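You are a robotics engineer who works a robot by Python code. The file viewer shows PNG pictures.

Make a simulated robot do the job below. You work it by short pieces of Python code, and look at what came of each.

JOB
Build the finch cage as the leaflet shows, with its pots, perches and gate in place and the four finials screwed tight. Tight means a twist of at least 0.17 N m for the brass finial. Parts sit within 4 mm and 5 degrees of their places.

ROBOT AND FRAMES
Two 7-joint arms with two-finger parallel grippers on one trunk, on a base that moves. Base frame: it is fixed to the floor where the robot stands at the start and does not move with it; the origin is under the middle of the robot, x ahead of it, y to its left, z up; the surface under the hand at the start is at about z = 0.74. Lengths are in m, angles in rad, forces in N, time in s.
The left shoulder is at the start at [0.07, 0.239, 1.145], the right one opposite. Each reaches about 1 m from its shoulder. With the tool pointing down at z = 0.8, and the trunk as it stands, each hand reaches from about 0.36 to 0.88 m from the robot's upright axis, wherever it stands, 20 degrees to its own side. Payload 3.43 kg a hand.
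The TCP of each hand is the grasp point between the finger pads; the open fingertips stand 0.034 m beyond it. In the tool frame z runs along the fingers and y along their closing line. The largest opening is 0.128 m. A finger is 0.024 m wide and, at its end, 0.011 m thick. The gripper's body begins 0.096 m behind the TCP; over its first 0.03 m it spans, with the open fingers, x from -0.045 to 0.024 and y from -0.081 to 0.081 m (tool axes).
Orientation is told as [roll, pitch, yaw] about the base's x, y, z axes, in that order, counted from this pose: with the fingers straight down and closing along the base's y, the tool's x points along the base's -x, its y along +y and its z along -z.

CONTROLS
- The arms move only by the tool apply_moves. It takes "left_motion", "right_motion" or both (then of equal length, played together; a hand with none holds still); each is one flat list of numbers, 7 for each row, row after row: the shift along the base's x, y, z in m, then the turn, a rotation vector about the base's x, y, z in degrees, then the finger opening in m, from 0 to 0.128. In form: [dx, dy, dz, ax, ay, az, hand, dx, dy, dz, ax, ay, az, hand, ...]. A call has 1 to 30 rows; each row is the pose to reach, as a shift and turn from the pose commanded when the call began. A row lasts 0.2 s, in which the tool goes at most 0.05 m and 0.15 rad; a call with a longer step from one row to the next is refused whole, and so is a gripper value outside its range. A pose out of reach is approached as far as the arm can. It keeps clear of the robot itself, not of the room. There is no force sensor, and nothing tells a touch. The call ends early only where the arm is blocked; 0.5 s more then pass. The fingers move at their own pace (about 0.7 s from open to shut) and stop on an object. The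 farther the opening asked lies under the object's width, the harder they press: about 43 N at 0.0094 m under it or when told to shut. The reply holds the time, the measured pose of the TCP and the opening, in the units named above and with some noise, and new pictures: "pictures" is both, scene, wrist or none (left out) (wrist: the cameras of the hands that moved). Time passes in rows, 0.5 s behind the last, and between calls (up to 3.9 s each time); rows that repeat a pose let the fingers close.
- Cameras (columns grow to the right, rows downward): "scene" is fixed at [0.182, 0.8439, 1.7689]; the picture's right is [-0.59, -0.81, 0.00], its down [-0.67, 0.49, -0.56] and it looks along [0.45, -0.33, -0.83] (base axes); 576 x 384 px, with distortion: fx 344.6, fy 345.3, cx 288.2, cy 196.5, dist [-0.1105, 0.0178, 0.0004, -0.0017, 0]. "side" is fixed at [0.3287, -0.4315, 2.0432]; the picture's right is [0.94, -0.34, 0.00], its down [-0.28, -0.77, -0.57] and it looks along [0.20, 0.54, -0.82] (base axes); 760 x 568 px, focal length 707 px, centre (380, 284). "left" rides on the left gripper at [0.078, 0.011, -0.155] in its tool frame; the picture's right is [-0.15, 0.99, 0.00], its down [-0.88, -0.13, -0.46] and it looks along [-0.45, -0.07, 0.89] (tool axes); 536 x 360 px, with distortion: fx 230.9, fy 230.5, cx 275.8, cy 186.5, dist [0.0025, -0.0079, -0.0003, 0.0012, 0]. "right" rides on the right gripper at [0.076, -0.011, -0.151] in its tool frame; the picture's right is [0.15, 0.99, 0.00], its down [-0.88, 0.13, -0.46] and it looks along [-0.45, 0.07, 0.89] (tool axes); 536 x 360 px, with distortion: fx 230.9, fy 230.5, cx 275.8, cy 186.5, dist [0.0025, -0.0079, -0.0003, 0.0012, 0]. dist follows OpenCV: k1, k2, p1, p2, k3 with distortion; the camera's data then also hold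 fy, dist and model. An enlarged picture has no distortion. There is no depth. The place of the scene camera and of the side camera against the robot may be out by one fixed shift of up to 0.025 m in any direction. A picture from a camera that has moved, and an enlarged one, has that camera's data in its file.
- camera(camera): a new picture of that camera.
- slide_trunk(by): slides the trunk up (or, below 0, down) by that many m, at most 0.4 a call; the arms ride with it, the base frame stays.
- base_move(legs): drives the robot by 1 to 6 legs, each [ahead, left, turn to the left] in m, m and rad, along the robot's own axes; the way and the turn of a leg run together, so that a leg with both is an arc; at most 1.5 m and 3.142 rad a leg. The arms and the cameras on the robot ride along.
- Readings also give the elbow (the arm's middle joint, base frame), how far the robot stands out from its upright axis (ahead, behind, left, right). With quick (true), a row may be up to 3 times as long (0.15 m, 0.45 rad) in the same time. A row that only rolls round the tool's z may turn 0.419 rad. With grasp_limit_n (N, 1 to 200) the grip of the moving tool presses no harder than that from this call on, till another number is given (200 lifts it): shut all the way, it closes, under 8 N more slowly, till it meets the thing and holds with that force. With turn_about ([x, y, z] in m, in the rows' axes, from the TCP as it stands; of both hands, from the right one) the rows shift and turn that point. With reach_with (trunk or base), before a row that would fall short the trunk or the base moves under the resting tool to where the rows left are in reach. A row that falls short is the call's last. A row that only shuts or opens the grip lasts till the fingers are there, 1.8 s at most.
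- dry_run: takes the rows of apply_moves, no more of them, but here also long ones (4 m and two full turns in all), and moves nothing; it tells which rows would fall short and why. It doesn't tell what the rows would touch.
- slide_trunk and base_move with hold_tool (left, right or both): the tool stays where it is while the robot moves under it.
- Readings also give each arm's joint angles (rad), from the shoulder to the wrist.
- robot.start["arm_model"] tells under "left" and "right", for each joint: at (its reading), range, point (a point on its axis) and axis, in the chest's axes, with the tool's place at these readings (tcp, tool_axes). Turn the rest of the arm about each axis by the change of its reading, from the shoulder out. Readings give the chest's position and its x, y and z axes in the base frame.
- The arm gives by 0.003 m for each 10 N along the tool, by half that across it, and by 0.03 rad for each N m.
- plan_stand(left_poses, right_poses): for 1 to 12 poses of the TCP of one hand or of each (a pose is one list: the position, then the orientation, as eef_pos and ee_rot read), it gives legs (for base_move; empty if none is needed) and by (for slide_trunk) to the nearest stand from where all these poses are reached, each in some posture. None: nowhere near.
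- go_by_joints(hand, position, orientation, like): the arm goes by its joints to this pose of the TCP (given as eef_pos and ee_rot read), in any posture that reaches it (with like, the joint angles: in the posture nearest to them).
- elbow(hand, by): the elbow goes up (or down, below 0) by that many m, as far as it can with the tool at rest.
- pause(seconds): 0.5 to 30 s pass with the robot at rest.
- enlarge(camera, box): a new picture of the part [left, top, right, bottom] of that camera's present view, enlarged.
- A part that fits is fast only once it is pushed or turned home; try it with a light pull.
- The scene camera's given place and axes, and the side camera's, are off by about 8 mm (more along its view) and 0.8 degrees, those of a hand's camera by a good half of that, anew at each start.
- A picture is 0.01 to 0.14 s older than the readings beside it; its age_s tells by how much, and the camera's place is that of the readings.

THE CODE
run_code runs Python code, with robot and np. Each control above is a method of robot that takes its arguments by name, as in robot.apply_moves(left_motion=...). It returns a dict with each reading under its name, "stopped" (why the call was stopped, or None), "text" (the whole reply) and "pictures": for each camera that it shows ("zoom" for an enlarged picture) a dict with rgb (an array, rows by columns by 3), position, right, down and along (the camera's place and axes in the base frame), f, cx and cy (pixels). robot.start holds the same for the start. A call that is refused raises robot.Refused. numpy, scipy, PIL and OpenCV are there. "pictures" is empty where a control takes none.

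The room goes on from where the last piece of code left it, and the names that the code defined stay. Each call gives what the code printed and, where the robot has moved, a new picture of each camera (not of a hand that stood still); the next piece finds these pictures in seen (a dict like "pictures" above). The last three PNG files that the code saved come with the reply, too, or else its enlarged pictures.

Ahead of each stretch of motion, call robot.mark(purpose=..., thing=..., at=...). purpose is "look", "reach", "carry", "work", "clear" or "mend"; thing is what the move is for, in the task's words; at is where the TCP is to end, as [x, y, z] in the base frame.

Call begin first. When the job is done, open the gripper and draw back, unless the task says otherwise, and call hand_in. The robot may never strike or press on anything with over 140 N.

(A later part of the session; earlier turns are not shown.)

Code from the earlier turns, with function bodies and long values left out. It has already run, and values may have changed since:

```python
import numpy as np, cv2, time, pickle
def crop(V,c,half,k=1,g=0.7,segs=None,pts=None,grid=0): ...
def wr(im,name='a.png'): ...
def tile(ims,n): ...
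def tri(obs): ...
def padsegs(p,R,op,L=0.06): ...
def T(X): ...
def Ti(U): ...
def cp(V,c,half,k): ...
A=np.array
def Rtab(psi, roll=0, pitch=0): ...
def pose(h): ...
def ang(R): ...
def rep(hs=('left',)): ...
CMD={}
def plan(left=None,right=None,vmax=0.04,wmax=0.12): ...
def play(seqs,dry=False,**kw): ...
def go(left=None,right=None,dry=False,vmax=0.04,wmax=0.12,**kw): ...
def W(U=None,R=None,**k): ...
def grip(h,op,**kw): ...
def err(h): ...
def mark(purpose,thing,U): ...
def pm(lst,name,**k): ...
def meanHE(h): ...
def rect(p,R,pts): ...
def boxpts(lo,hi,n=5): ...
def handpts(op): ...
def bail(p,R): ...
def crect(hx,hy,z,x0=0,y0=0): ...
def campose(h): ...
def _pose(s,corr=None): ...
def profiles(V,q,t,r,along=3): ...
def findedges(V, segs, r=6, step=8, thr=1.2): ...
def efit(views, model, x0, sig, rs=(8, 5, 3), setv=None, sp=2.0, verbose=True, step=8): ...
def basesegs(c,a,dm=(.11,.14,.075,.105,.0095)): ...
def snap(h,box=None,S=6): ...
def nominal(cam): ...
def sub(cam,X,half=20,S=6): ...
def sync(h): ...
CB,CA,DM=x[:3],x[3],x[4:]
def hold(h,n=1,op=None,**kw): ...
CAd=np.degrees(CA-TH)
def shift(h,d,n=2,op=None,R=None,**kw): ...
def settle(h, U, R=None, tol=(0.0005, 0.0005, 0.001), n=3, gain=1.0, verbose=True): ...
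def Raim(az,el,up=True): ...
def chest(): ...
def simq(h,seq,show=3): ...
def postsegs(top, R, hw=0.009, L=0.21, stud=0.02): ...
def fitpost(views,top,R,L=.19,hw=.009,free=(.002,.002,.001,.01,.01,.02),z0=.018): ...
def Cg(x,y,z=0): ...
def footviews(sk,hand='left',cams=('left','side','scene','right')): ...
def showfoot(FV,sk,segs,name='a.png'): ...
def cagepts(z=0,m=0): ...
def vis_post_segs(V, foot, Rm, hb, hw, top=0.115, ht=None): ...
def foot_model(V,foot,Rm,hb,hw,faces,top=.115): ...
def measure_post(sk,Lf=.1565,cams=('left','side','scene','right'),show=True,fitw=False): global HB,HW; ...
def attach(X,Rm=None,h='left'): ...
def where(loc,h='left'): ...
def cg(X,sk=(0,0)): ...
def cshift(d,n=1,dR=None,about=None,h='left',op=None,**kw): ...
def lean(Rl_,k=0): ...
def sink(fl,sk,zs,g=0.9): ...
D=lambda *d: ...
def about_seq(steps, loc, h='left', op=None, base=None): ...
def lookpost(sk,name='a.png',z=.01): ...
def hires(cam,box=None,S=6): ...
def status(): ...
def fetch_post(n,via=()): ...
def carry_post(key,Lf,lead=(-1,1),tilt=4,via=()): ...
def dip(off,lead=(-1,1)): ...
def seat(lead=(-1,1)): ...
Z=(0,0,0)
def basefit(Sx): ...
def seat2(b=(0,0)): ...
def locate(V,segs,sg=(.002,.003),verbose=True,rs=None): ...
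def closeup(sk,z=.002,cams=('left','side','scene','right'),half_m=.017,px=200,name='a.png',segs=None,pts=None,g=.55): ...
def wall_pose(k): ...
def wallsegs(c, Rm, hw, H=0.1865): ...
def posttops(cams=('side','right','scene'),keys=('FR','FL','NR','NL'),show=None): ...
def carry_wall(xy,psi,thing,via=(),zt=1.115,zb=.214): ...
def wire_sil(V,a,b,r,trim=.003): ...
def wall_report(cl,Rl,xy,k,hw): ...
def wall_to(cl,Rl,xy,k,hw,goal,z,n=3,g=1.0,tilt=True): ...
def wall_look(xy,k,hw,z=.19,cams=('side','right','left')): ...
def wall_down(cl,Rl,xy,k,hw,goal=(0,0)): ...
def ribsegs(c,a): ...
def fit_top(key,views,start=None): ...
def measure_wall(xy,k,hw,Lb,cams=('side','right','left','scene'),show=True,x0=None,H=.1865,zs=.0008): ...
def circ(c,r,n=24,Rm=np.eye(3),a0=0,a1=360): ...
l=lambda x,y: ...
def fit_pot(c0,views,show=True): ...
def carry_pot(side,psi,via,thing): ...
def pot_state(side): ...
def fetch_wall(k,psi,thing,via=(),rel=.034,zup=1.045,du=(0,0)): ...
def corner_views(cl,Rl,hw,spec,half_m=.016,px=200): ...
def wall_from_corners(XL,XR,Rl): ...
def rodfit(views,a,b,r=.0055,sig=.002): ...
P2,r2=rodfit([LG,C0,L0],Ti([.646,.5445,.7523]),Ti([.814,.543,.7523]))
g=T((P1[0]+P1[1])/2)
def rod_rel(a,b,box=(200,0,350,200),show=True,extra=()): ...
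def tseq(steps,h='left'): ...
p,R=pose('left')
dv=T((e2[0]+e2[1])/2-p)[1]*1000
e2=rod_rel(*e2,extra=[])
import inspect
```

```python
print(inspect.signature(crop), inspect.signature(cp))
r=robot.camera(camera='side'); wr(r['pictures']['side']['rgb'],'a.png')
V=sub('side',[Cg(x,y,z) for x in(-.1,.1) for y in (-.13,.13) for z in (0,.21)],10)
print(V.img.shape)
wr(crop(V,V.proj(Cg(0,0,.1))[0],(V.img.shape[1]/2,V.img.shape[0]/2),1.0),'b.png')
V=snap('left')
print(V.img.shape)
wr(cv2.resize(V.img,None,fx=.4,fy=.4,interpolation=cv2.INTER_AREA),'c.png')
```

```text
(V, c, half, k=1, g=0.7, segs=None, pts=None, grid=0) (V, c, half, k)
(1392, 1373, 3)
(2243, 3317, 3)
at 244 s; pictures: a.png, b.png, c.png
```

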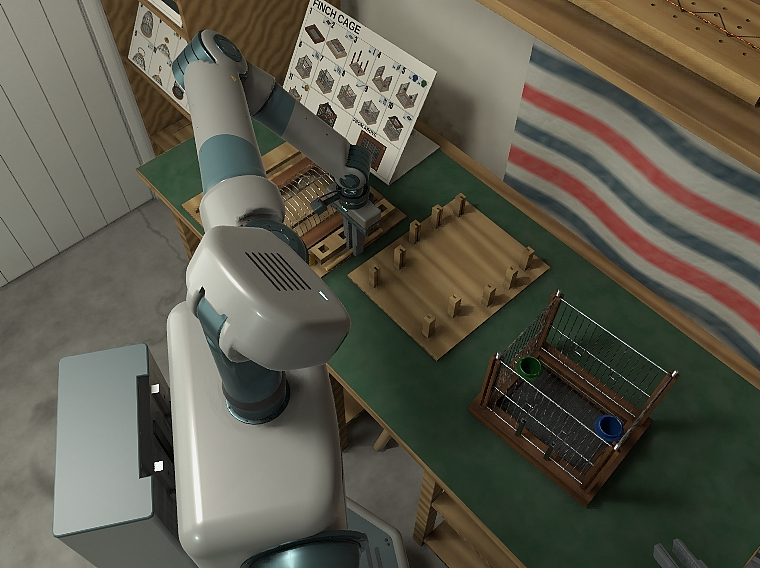

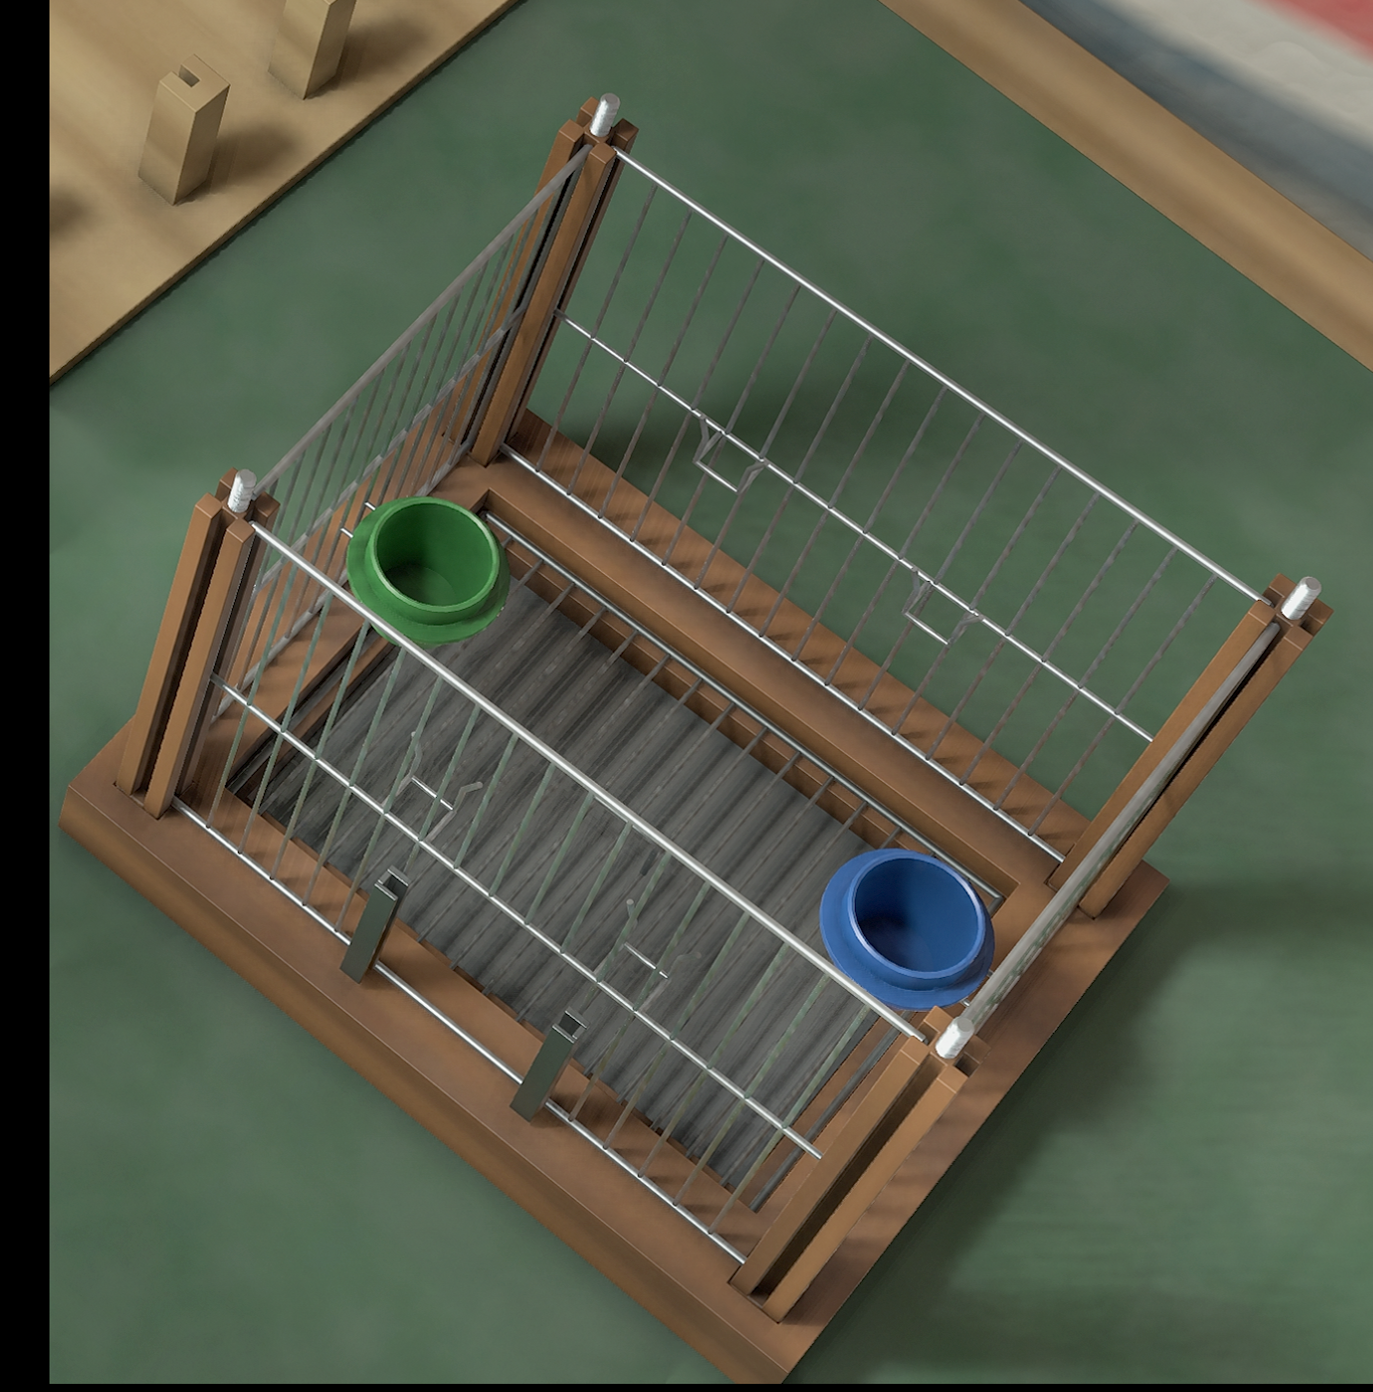

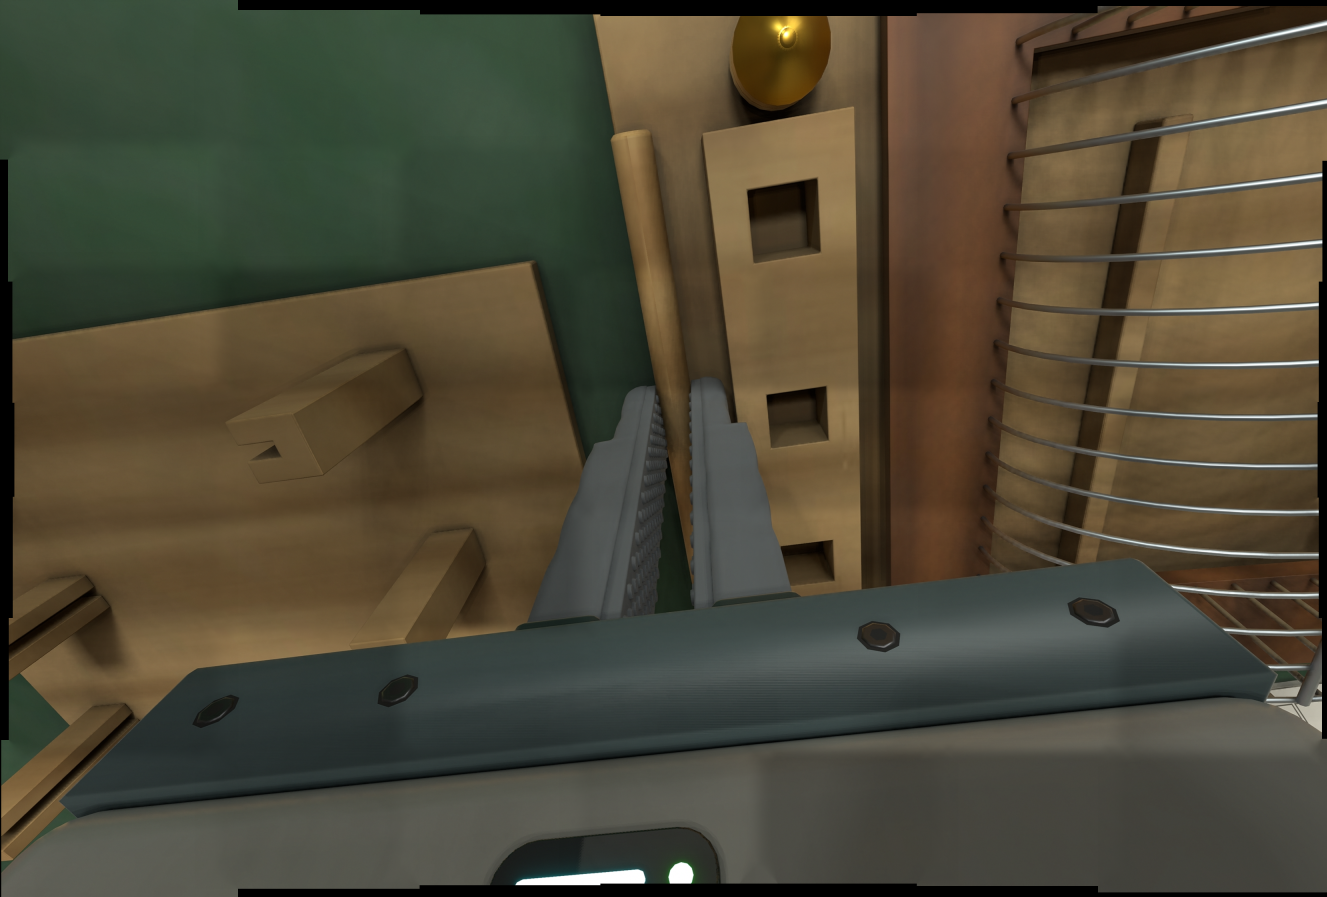

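```python
Up=T(CMD['left'][0]); print(Up, err('left'))
tg=T(Cg(0,-.039,.203+.031)); print(tg)
mark('carry','perch',T(Cg(0,-.039,.098+.031)))
wp=[W(Up+[0,0,.02],v=.015,r=.005),W(Up+[0,0,.12],r=.06),W([.775,0.0,1.045],Rtab(CAd),r=.1),W([tg[0],tg[1]+.02,1.045],r=.025),W(tg,v=.02)]
go(left=wp,dry=True)
r=go(left=wp); rep(); print(err('left'))
```

```text
[0.7615 0.2428 0.7834] (array([-3.35, -0.49,  1.2 ]), array([-0.17, -0.  , -0.18]))
[ 0.789  -0.376   1.0067]
23 rows; every row is in reach
left t=249.6 T [ 0.7853 -0.3766  1.0067] rpy [ 0.29 -0.11  4.51] op 0.0107 q [1.461, 0.478, -1.45, 1.749, 1.482, -1.658, 1.861] elb [ 0.821 -0.042  1.221] chest z 1.2595
(array([-3.61, -0.58,  0.04]), array([ 0.29, -0.09, -0.04]))
at 250 s; pictures: scene, left, side
```

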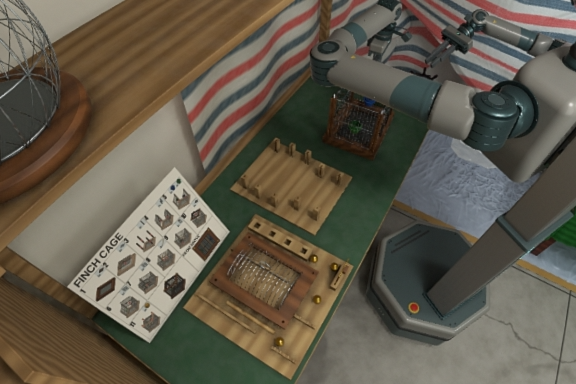

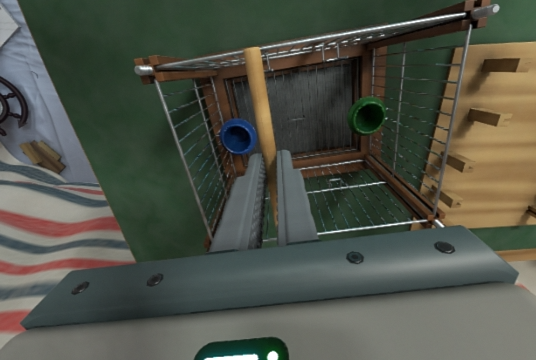

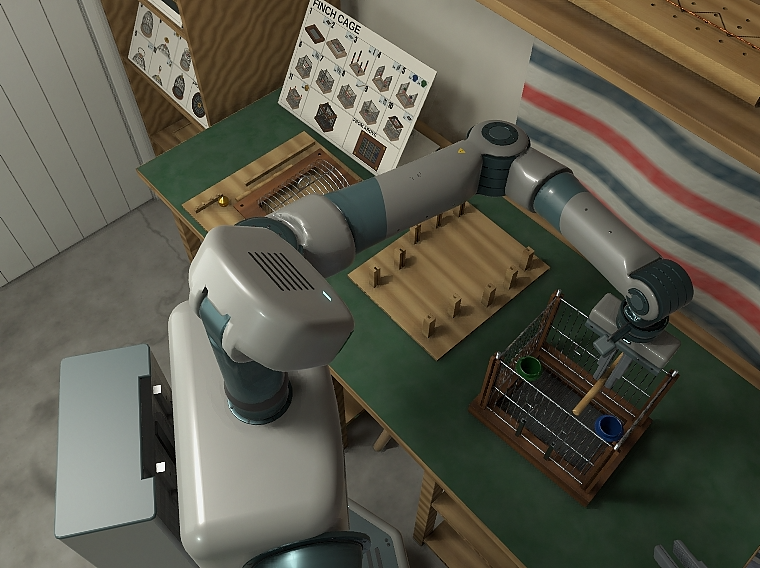

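```python
p,R=pose('left'); print(cg(p,(0,0)))
pa,pb=where(A([.085,0,.031])),where(A([-.085,0,.031])); print(cg(pa,(0,0)),cg(pb,(0,0)))
VL=snap('left',[120,0,520,260]); VS=sub('side',[Cg(x,y,z) for x in(-.11,.11) for y in (-.14,.14) for z in (0,.21)],10); VR=sub('right',[Cg(x,y,z) for x in(-.11,.11) for y in (-.14,.14) for z in (0,.24)],10)
for V in (VL,VS,VR): print(locate(V,basesegs(CB,CA,DM))[0].round(4))
def rails(z=.188): return [(Cg(-.09,-.11,z),Cg(-.09,.11,z)),(Cg(.09,-.11,z),Cg(.09,.11,z))]
def perchsegs(a,b,V,r=.006):
    t=(b-a)/np.linalg.norm(b-a); n=np.cross([0,0,1],t); n/=np.linalg.norm(n); m=np.cross(t,n); out=wire_sil(V,a,b,r,0)
    for e in (a,b):
        P=[e+r*(n*np.cos(s)+m*np.sin(s)) for s in np.linspace(0,2*np.pi,17)]; out+=list(zip(P[:-1],P[1:]))
    return out
ims=[]
for V in (VL,VS,VR):
    for e in (pa,pb):
        k=np.linalg.norm(e-V.pose()[0])/V.f; half=.022/k
        ims.append(crop(V,V.proj(e)[0],half,220/half,g=.6,segs=perchsegs(pa,pb,V)+rails()))
wr(tile([ims[i] for i in (0,2,4,1,3,5)],3))
```

```text
[-0.0036 -0.0393  0.234 ]
[-0.0886 -0.0391  0.2029] [ 0.0814 -0.0392  0.2032]
  efit n,med|e|,inl: [('left', 481, 0.38, 0.78)]
[-0.0006  0.0011  0.0002  0.0011  0.0013 -0.0002]
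  efit n,med|e|,inl: [('side', 500, 0.17, 0.8)]
[-0.0005  0.0007  0.0008  0.0003  0.0005 -0.0003]
  efit n,med|e|,inl: [('right', 389, 0.39, 0.78)]
[ 0.0006  0.0011  0.0001 -0.0004 -0.0008 -0.0011]
at 250 s; pictures: a.png
```

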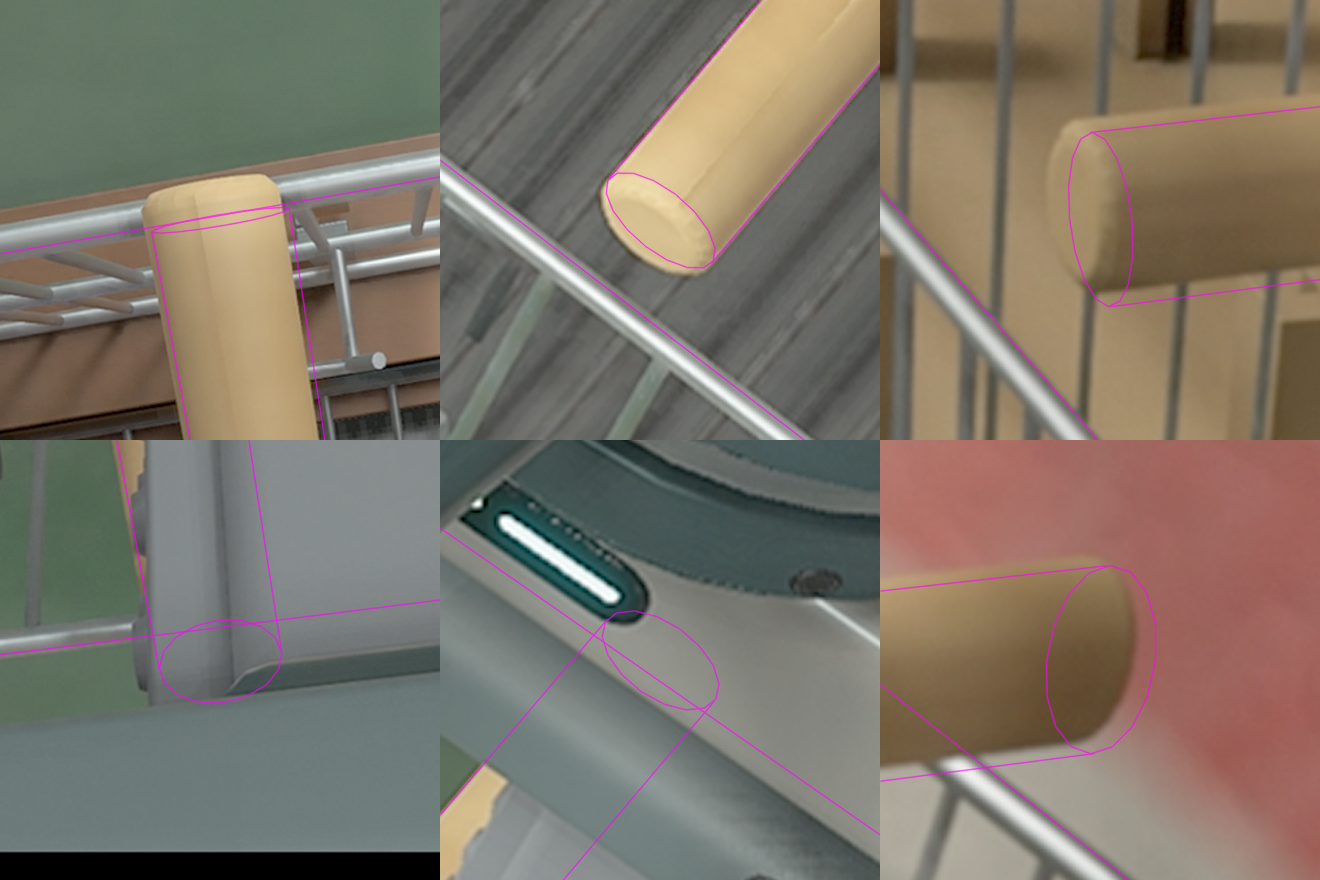

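```python
PL=A([.0017,0,.0305])
def pc_(): return cg(where(PL),(0,0))*1000
c=pc_(); print(c)
r=play(about_seq([((-c[0]*.7,0.2,-1.5),Z),((-c[0],0.3,-4),Z)],PL)); c=pc_(); print(c,err('left'))
if abs(c[0])<1.5:
    r=play(about_seq([((-c[0]*.6,0,-6),Z),((-c[0]*.6,0,-16),Z)],PL)); c=pc_(); print(c,err('left'))
    if abs(c[0])<2:
        d=c[2]-124
        r=play(about_seq([((-c[0]*.5,0,-d*s),Z) for s in (.2,.5,.8,1)],PL)); c=pc_(); print(c,err('left'))
rep()
```

```text
[ -5.2835 -39.1394 203.5393]
[ -0.2795 -40.0426 200.8396] (array([-3.79, -1.86,  1.34]), array([ 0.41, -0.08, -0.04]))
[  0.3987 -38.484  184.0396] (array([-3.4 , -0.27,  0.54]), array([ 0.41, -0.08,  0.08]))
[ -0.0055 -38.8397 124.6396] (array([-3.58, -0.64,  1.18]), array([ 0.41, -0.08,  0.08]))
left t=252.5 T [ 0.7906 -0.3759  0.9278] rpy [ 0.4  -0.11  4.63] op 0.0107 q [1.358, 0.478, -1.515, 1.709, 1.374, -1.557, 1.827] elb [ 0.813 -0.037  1.175] chest z 1.259
at 253 s; pictures: scene, left, side
```

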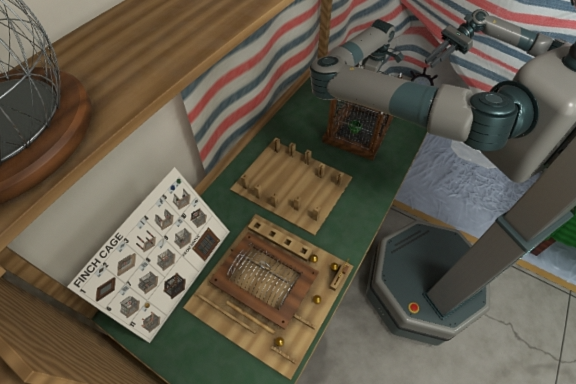

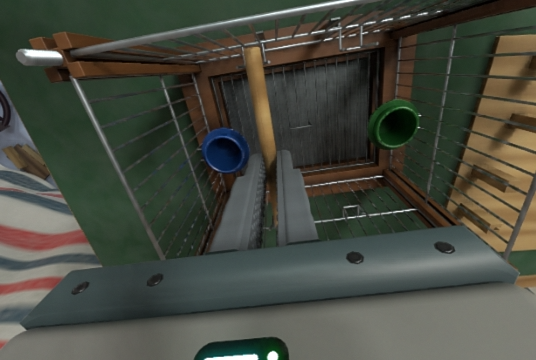

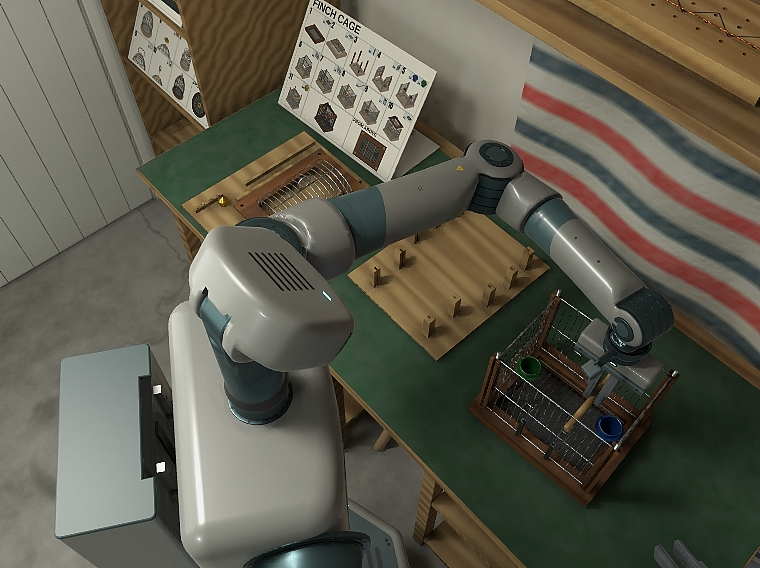

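```python
def cradle(sx,y):
    x=sx*.076; P=[Cg(x,y-.0125,.1145),Cg(x,y-.008,.1045),Cg(x,y-.008,.0905),Cg(x,y+.008,.0905),Cg(x,y+.008,.1045),Cg(x,y+.0125,.1145)]; return list(zip(P[:-1],P[1:]))
def show_perch(pa,pb,y,cams=('left','side','right'),hm=.028):
    ims=[]
    Vs=[]
    for cam in cams:
        V=snap('left',[130,0,480,260]) if cam=='left' else sub(cam,[Cg(x,y_,z) for x in(-.11,.11) for y_ in (-.14,.14) for z in (0,.21)],10)
        locate(V,basesegs(CB,CA,DM),verbose=False); Vs.append(V)
    for e in (pa,pb):
        for V in Vs:
            k=np.linalg.norm(e-V.pose()[0])/V.f; half=hm/k; cc=e+(pa+pb-2*e)*.05-[0,0,.008]
            ims.append(crop(V,V.proj(cc)[0],half,220/half,g=.6,segs=perchsegs(pa,pb,V)[:2]+cradle(-1,y)+cradle(1,y)))
    wr(tile(ims,len(cams))); return Vs
Vs=show_perch(where(PL+[.085,0,0]),where(PL-[.085,0,0]),-.039)
```

```text
at 253 s; pictures: a.png
```

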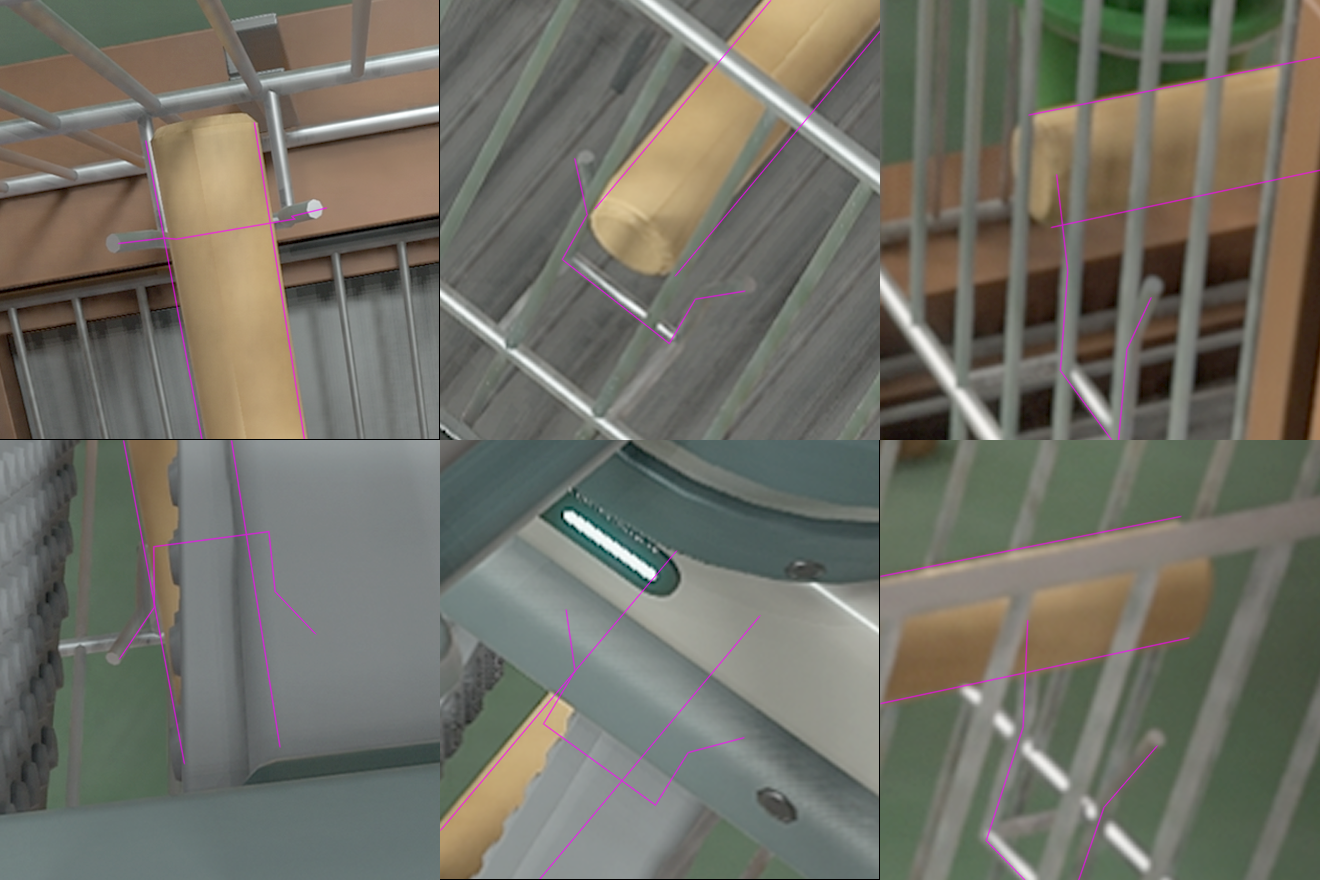

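```python
c=pc_(); d=c[2]-97.7
r=play(about_seq([((0,0,-d*s),Z) for s in (.3,.65,.9,1)],PL)); print(pc_(),err('left'))
Vs=show_perch(where(PL+[.085,0,0]),where(PL-[.085,0,0]),-.039)
```

```text
[  0.3958 -39.1515  99.3396] (array([-3.15, -0.92,  2.82]), array([ 0.41, -0.08, -0.04]))
at 254 s; pictures: scene, left, side, a.png
```

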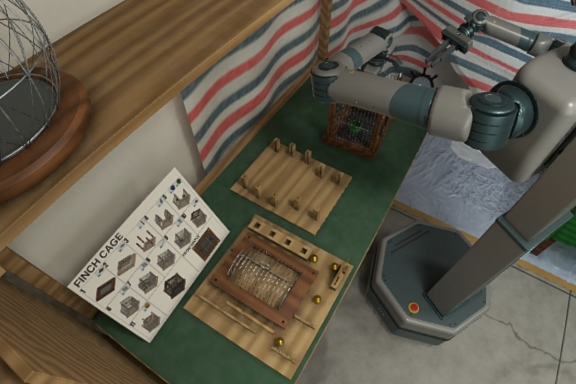

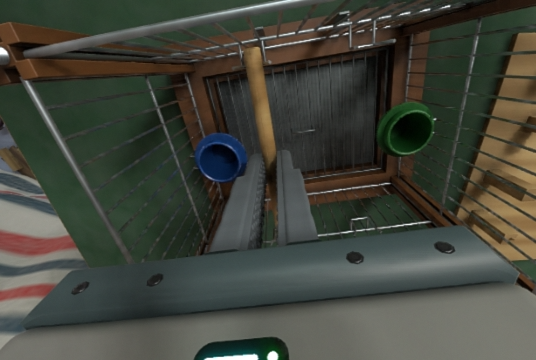

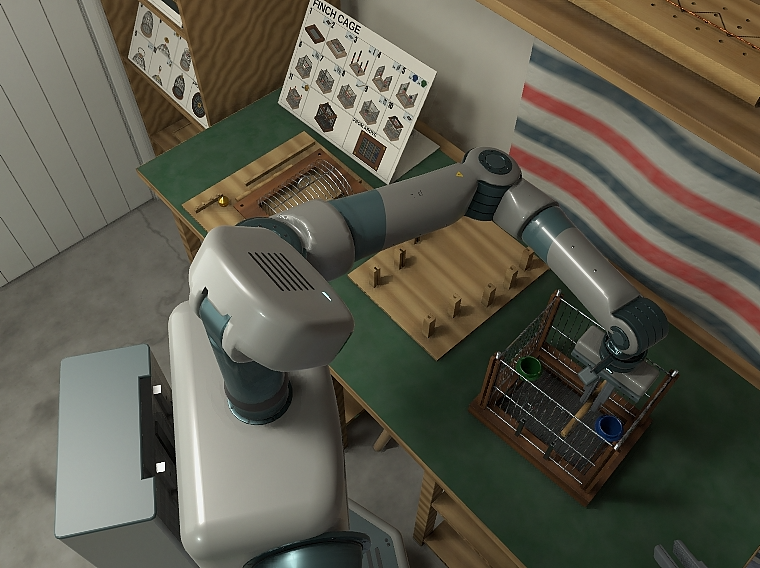

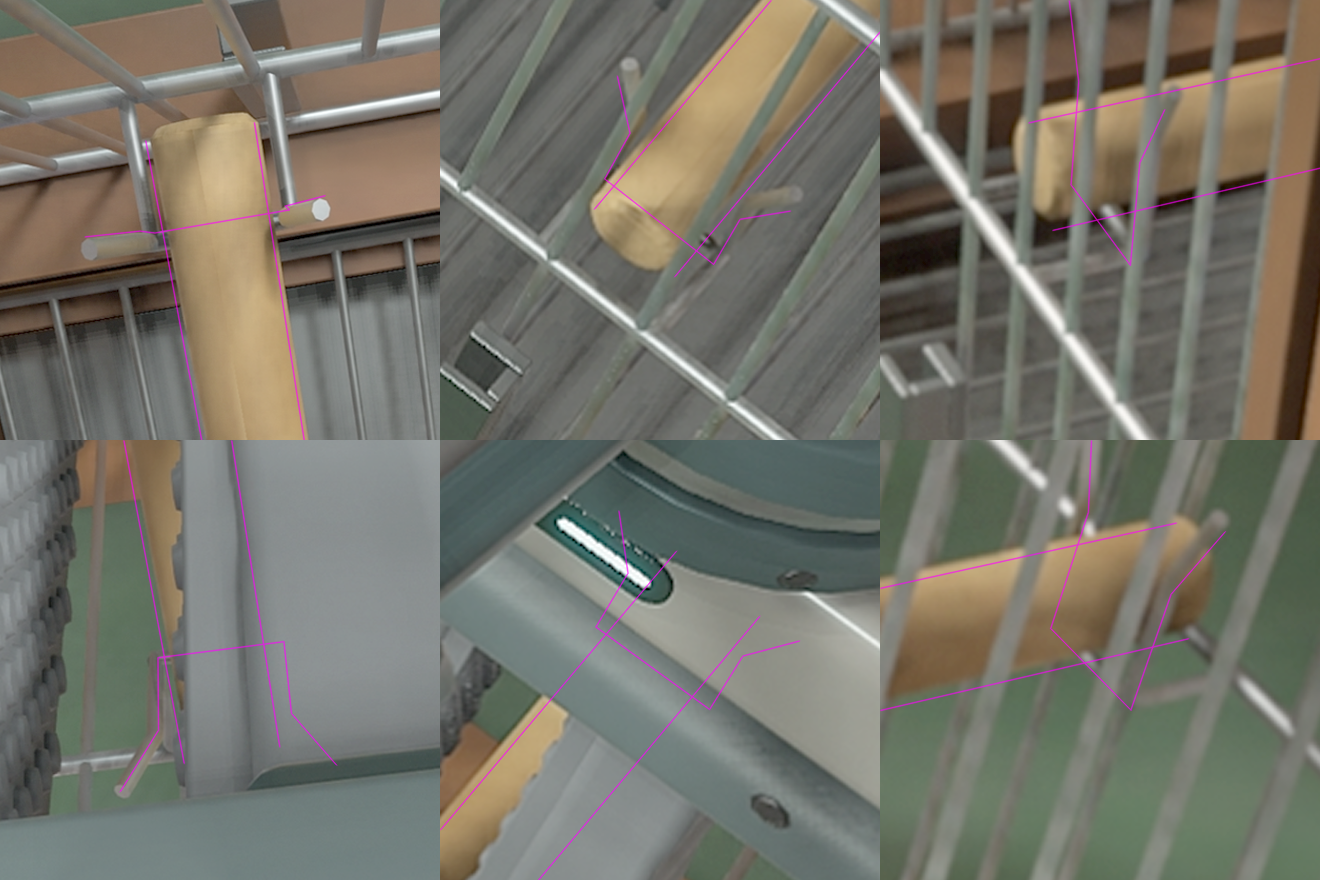

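```python
Up=T(CMD['left'][0])
mark('clear','perch',Up+[0,0,.13])
r=play(tseq([((0,0,-.3),.016),((0,0,0),.02),((0,0,2),.02)]),grasp_limit_n=200)
Rp2=Rtab(0,roll=-7); G2=(T(P2[0])+T(P2[1]))/2 if np.linalg.norm(T(P2[0])[:2]-[.646,.5444])<.2 and abs(T(P2[0])[1]-.544)<.01 else None
print(P2,G2)
C2=A([.730,.5446,.7535]); ax=T(Rp2[:,2]); G2=C2-ax*.031; pre=G2-ax*.030+[.003,0,0]
print(G2,pre)
r=go(left=[W(Up+[0,0,.03],v=.025,r=.01),W(Up+[0,0.004,.115],op=.018)]) if False else None
mark('reach','perch',G2)
wp=[W(Up+[0,0,.03],v=.025,r=.01),W(Up+[0,0,.135],r=.04),W([.775,-.12,1.04],r=.08),W([.735,.5,.95],Rp2,op=.018,r=.06),W(G2-ax*.09+[.003,0,0],r=.03),W(pre,v=.02)]
go(left=wp,dry=True)
r=go(left=wp); rep(); print(err('left'))
```

```text
(array([0.3911, 0.7488, 0.7535]), array([0.5467, 0.8122, 0.7535])) [0.73   0.5442 0.7535]
[0.73   0.5484 0.7843] [0.733 0.552 0.814]
32 rows; every row is in reach
left t=263.8 T [0.7293 0.5487 0.8162] rpy [-7.05  0.17  0.05] op 0.0184 q [1.714, 1.977, -2.278, 1.086, 1.936, -1.093, -0.475] elb [0.473 0.43  1.216] chest z 1.2569
(array([-3.74, -3.32,  2.15]), array([-0.05,  0.17,  0.05]))
at 264 s; pictures: scene, left, side
```

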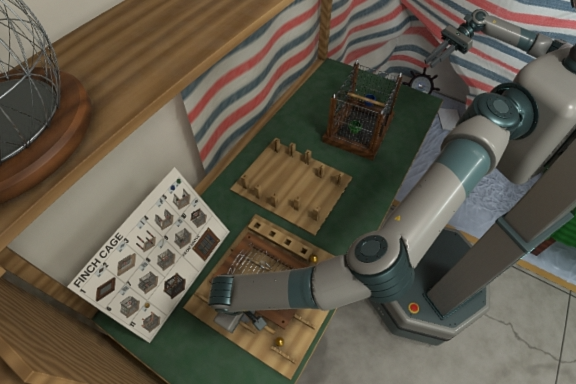

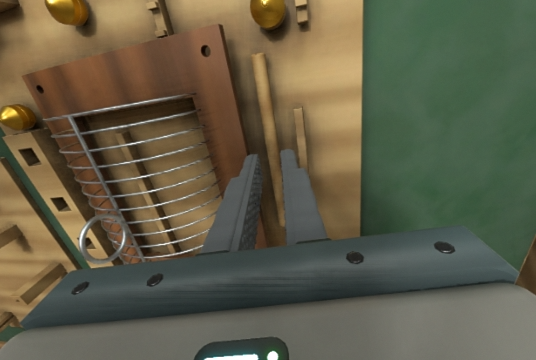

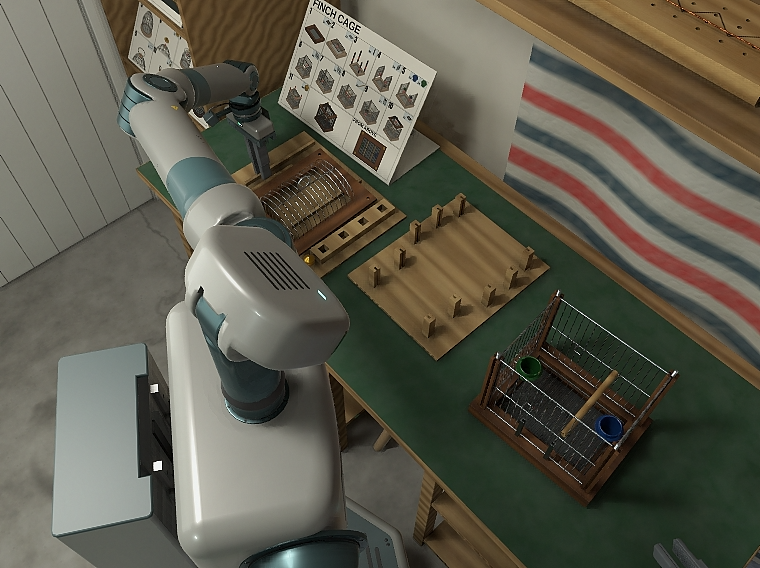

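```python
LP=snap('left')
redge=[(Ti([.62,.5235,.7720]),Ti([.89,.5260,.7785]))]
e=rod_rel(P2[0],P2[1],box=(200,20,350,250),show=False)
p,R=pose('left')
im1=crop(LP,LP.proj((e[0]+e[1])/2)[0]+[0,-10],(420,640),.8,segs=perchsegs(*e,LP)+padsegs(p,R,LP.op)+redge)
pf=p+R[:,2]*.030
im2=crop(LP,LP.proj((e[0]+e[1])/2)[0]+[0,-10],(420,640),.8,segs=padsegs(pf,R,LP.op))
wr(np.hstack([im1,im2]))
Vs=[sub(c,[Cg(x,y_,z) for x in(-.11,.11) for y_ in (-.14,.14) for z in (0,.21)],10) for c in ('side','right')]
for V in Vs: locate(V,basesegs(CB,CA,DM),verbose=False)
pa,pb=Cg(-.085,-.039,.0985),Cg(.085,-.039,.0985)
ims=[]
for V in Vs:
  for e_ in (pa,pb):
    k=np.linalg.norm(e_-V.pose()[0])/V.f; half=.025/k
    ims.append(crop(V,V.proj(e_)[0],half,180/half,g=.6,segs=perchsegs(pa,pb,V)))
wr(tile(ims,4),'b.png')
```

```text
perch [0.646  0.5429 0.7535] [0.814  0.5426 0.7535] mid-TCP [  0.75  -5.95 -62.73]
at 264 s; pictures: a.png, b.png
```

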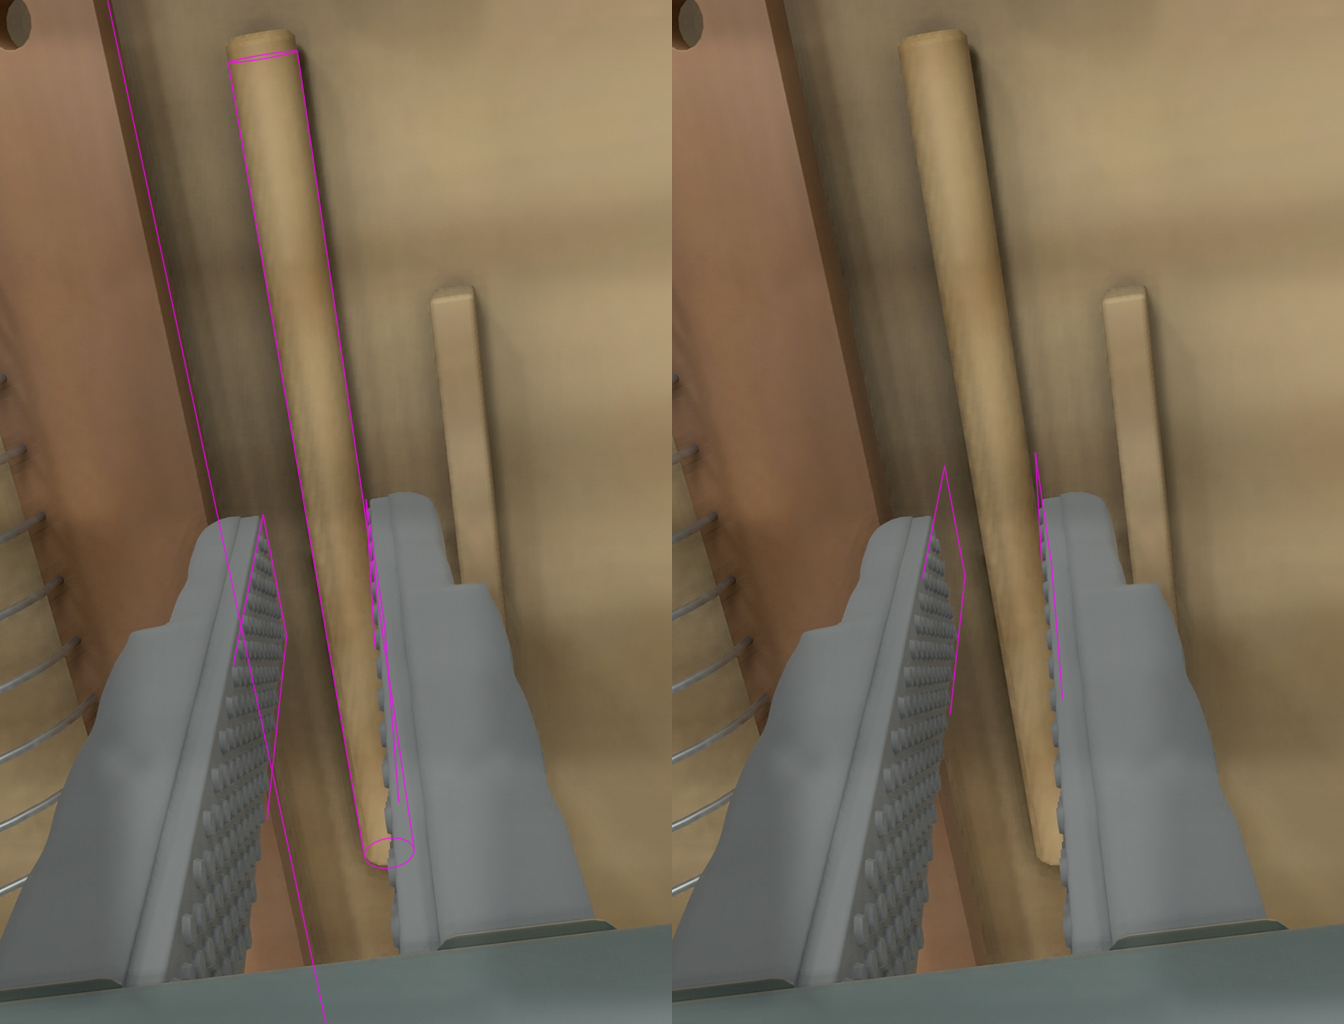

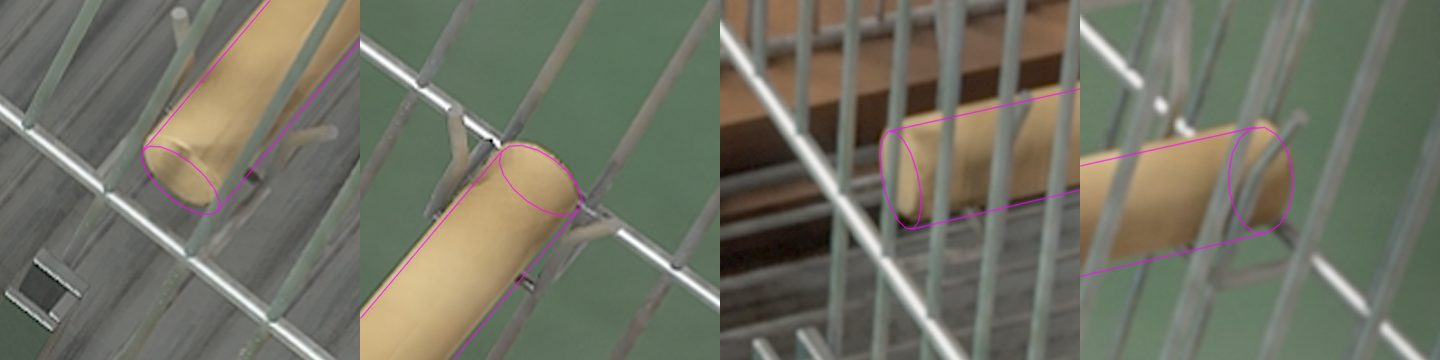

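```python
C2=A([.7267,.5432,.7535]); G2=C2-ax*.031
def off2():
    U=T(pose('left')[0]); s=(U[2]-G2[2])/-ax[2]; return (U-(G2-ax*s))*1000,U
o,U=off2(); print(o,U)
r=play(tseq([((-1.5,1.2,-3),None),((-2.3,1.5,-8),None)])); o,U=off2(); print(o,U)
if abs(o[1])<1.2:
    d=(G2-U)*1000; d[0]*=.6
    r=play(tseq([(d*s,None) for s in (.3,.65,.9,1)])); o,U=off2(); print(o,U,err('left'))
p,R=pose('left'); V=snap('left',[200,20,350,250]); wr(crop(V,V.proj(Ti(C2))[0]+[0,-60],(420,600),.8,segs=padsegs(p,R,V.op)))
```

```text
[ 2.5557 -2.1804  0.    ] [0.7293 0.5487 0.8162]
[-0.1632  2.2727  0.    ] [0.7265 0.5521 0.8075]
at 265 s; pictures: scene, left, side, a.png
```

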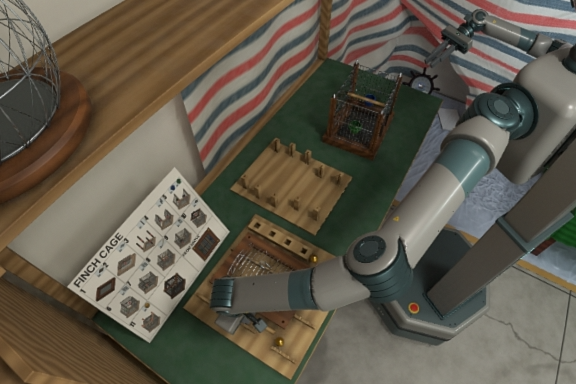

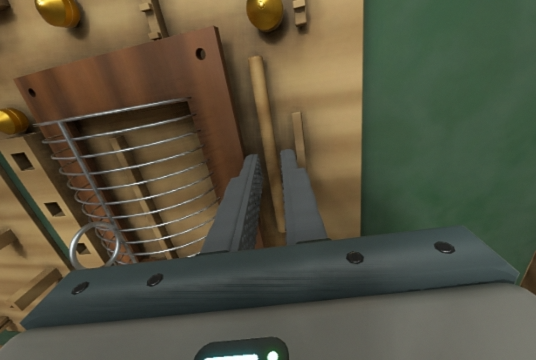

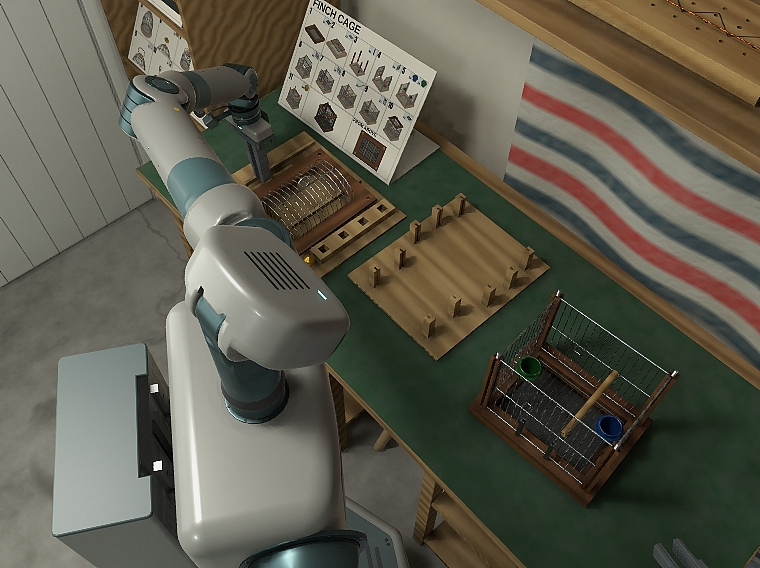

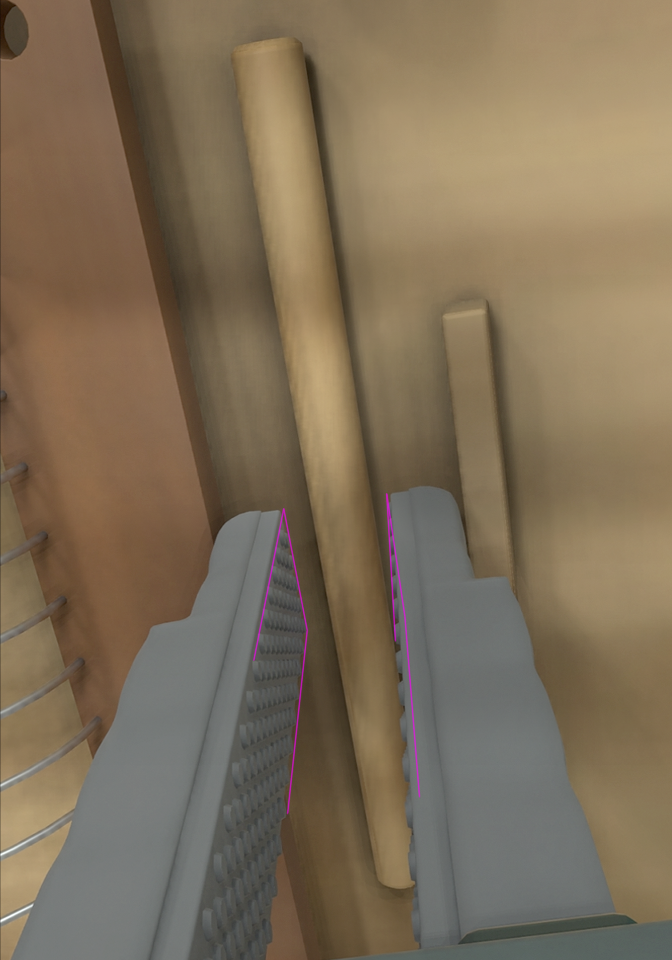

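```python
d=(G2-U)*1000; print(d)
r=play(tseq([((0,-2.3,-5),None),((0,-4.2,-12),None)])); o,U=off2(); print(o,U,err('left'))
if -1.8<o[1]<2.2:
    d=(G2-U)*1000; d[0]*=.5; d[1]=-1.3-.6*o[1]
    r=play(tseq([(d*s,None) for s in (.55,.9,1)])); o,U=off2(); print(o,U,err('left'))
p,R=pose('left'); V=snap('left',[200,20,350,250]); wr(crop(V,V.proj(Ti(C2))[0]+[0,-60],(420,600),.8,segs=padsegs(p,R,V.op)))
```

```text
[  0.1632  -5.1251 -23.2311]
[-0.0229  0.6745  0.    ] [0.7267 0.549  0.7954] (array([-4.02, -0.31,  1.35]), array([0.07, 0.17, 0.05]))
[-0.3192 -0.1132  0.    ] [0.7264 0.547  0.7852] (array([-4.33, -0.65,  2.29]), array([0.01, 0.23, 0.1 ]))
at 266 s; pictures: scene, left, side, a.png
```

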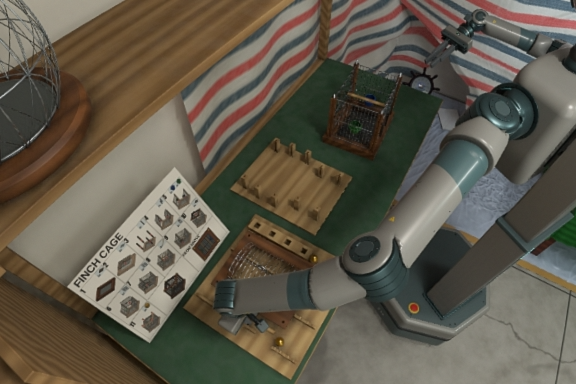

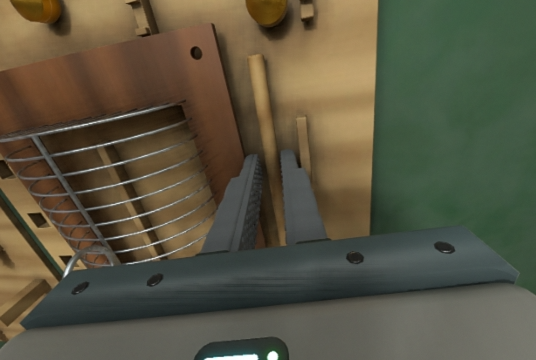

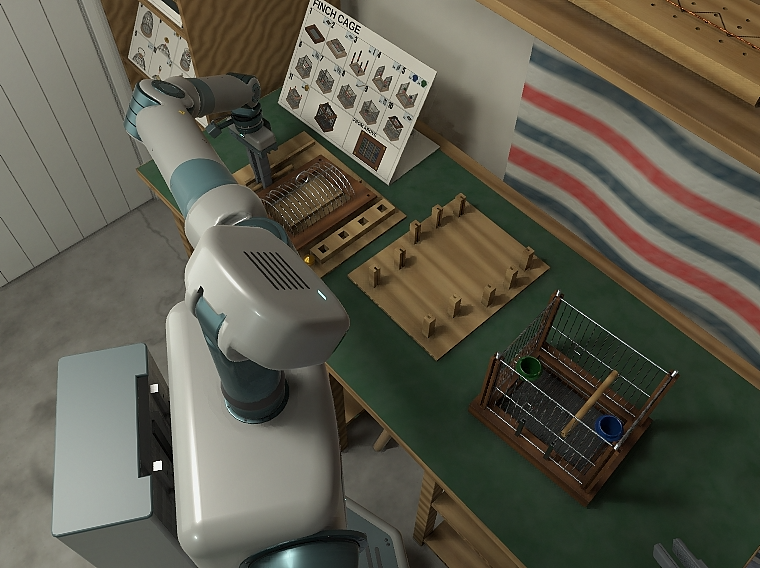

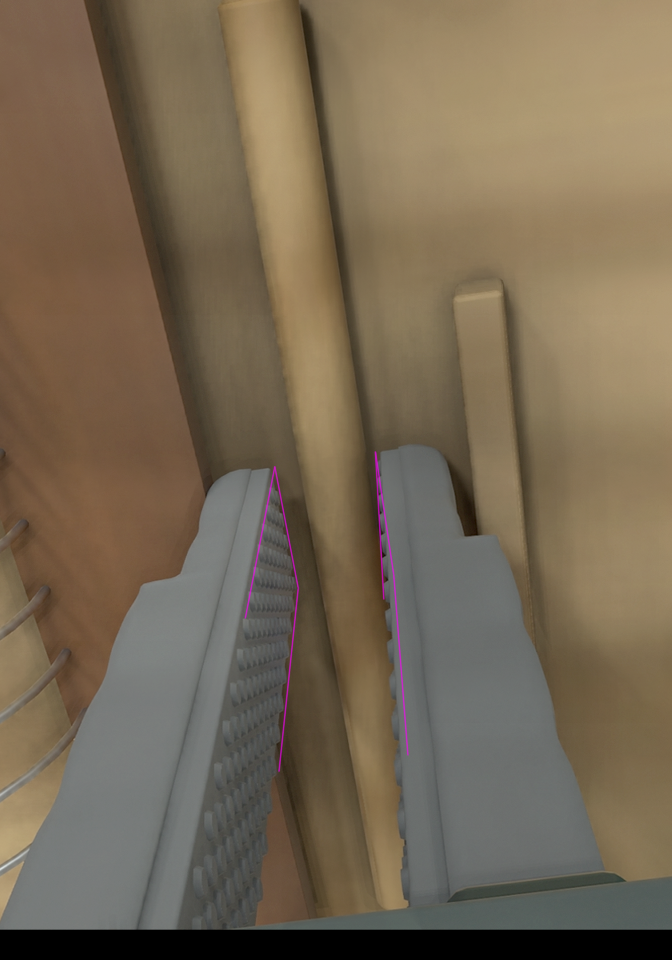

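```python
r=play(tseq([((0,0,-.6),.0145),((0,0,-1.2),.0)]),grasp_limit_n=30); r=grip('left',0.0); rep(); print(off2(),err('left'))
p,R=pose('left'); V=snap('left',[200,20,350,250]); wr(crop(V,V.proj(Ti(C2))[0]+[0,-60],(420,600),.8,segs=perchsegs(where(A([.085,0,.031])),where(A([-.085,0,.031])),V)))
```

```text
left t=267.2 T [0.7268 0.5464 0.7852] rpy [-6.82  0.17  0.1 ] op 0.0109 q [1.81, 1.96, -2.424, 1.051, 1.957, -1.037, -0.494] elb [0.481 0.429 1.202] chest z 1.2569
(array([ 0.0841, -0.711 ,  0.    ]), array([0.7268, 0.5464, 0.7852])) (array([-3.93, -1.25,  3.49]), array([0.18, 0.17, 0.1 ]))
at 267 s; pictures: scene, left, side, a.png
```

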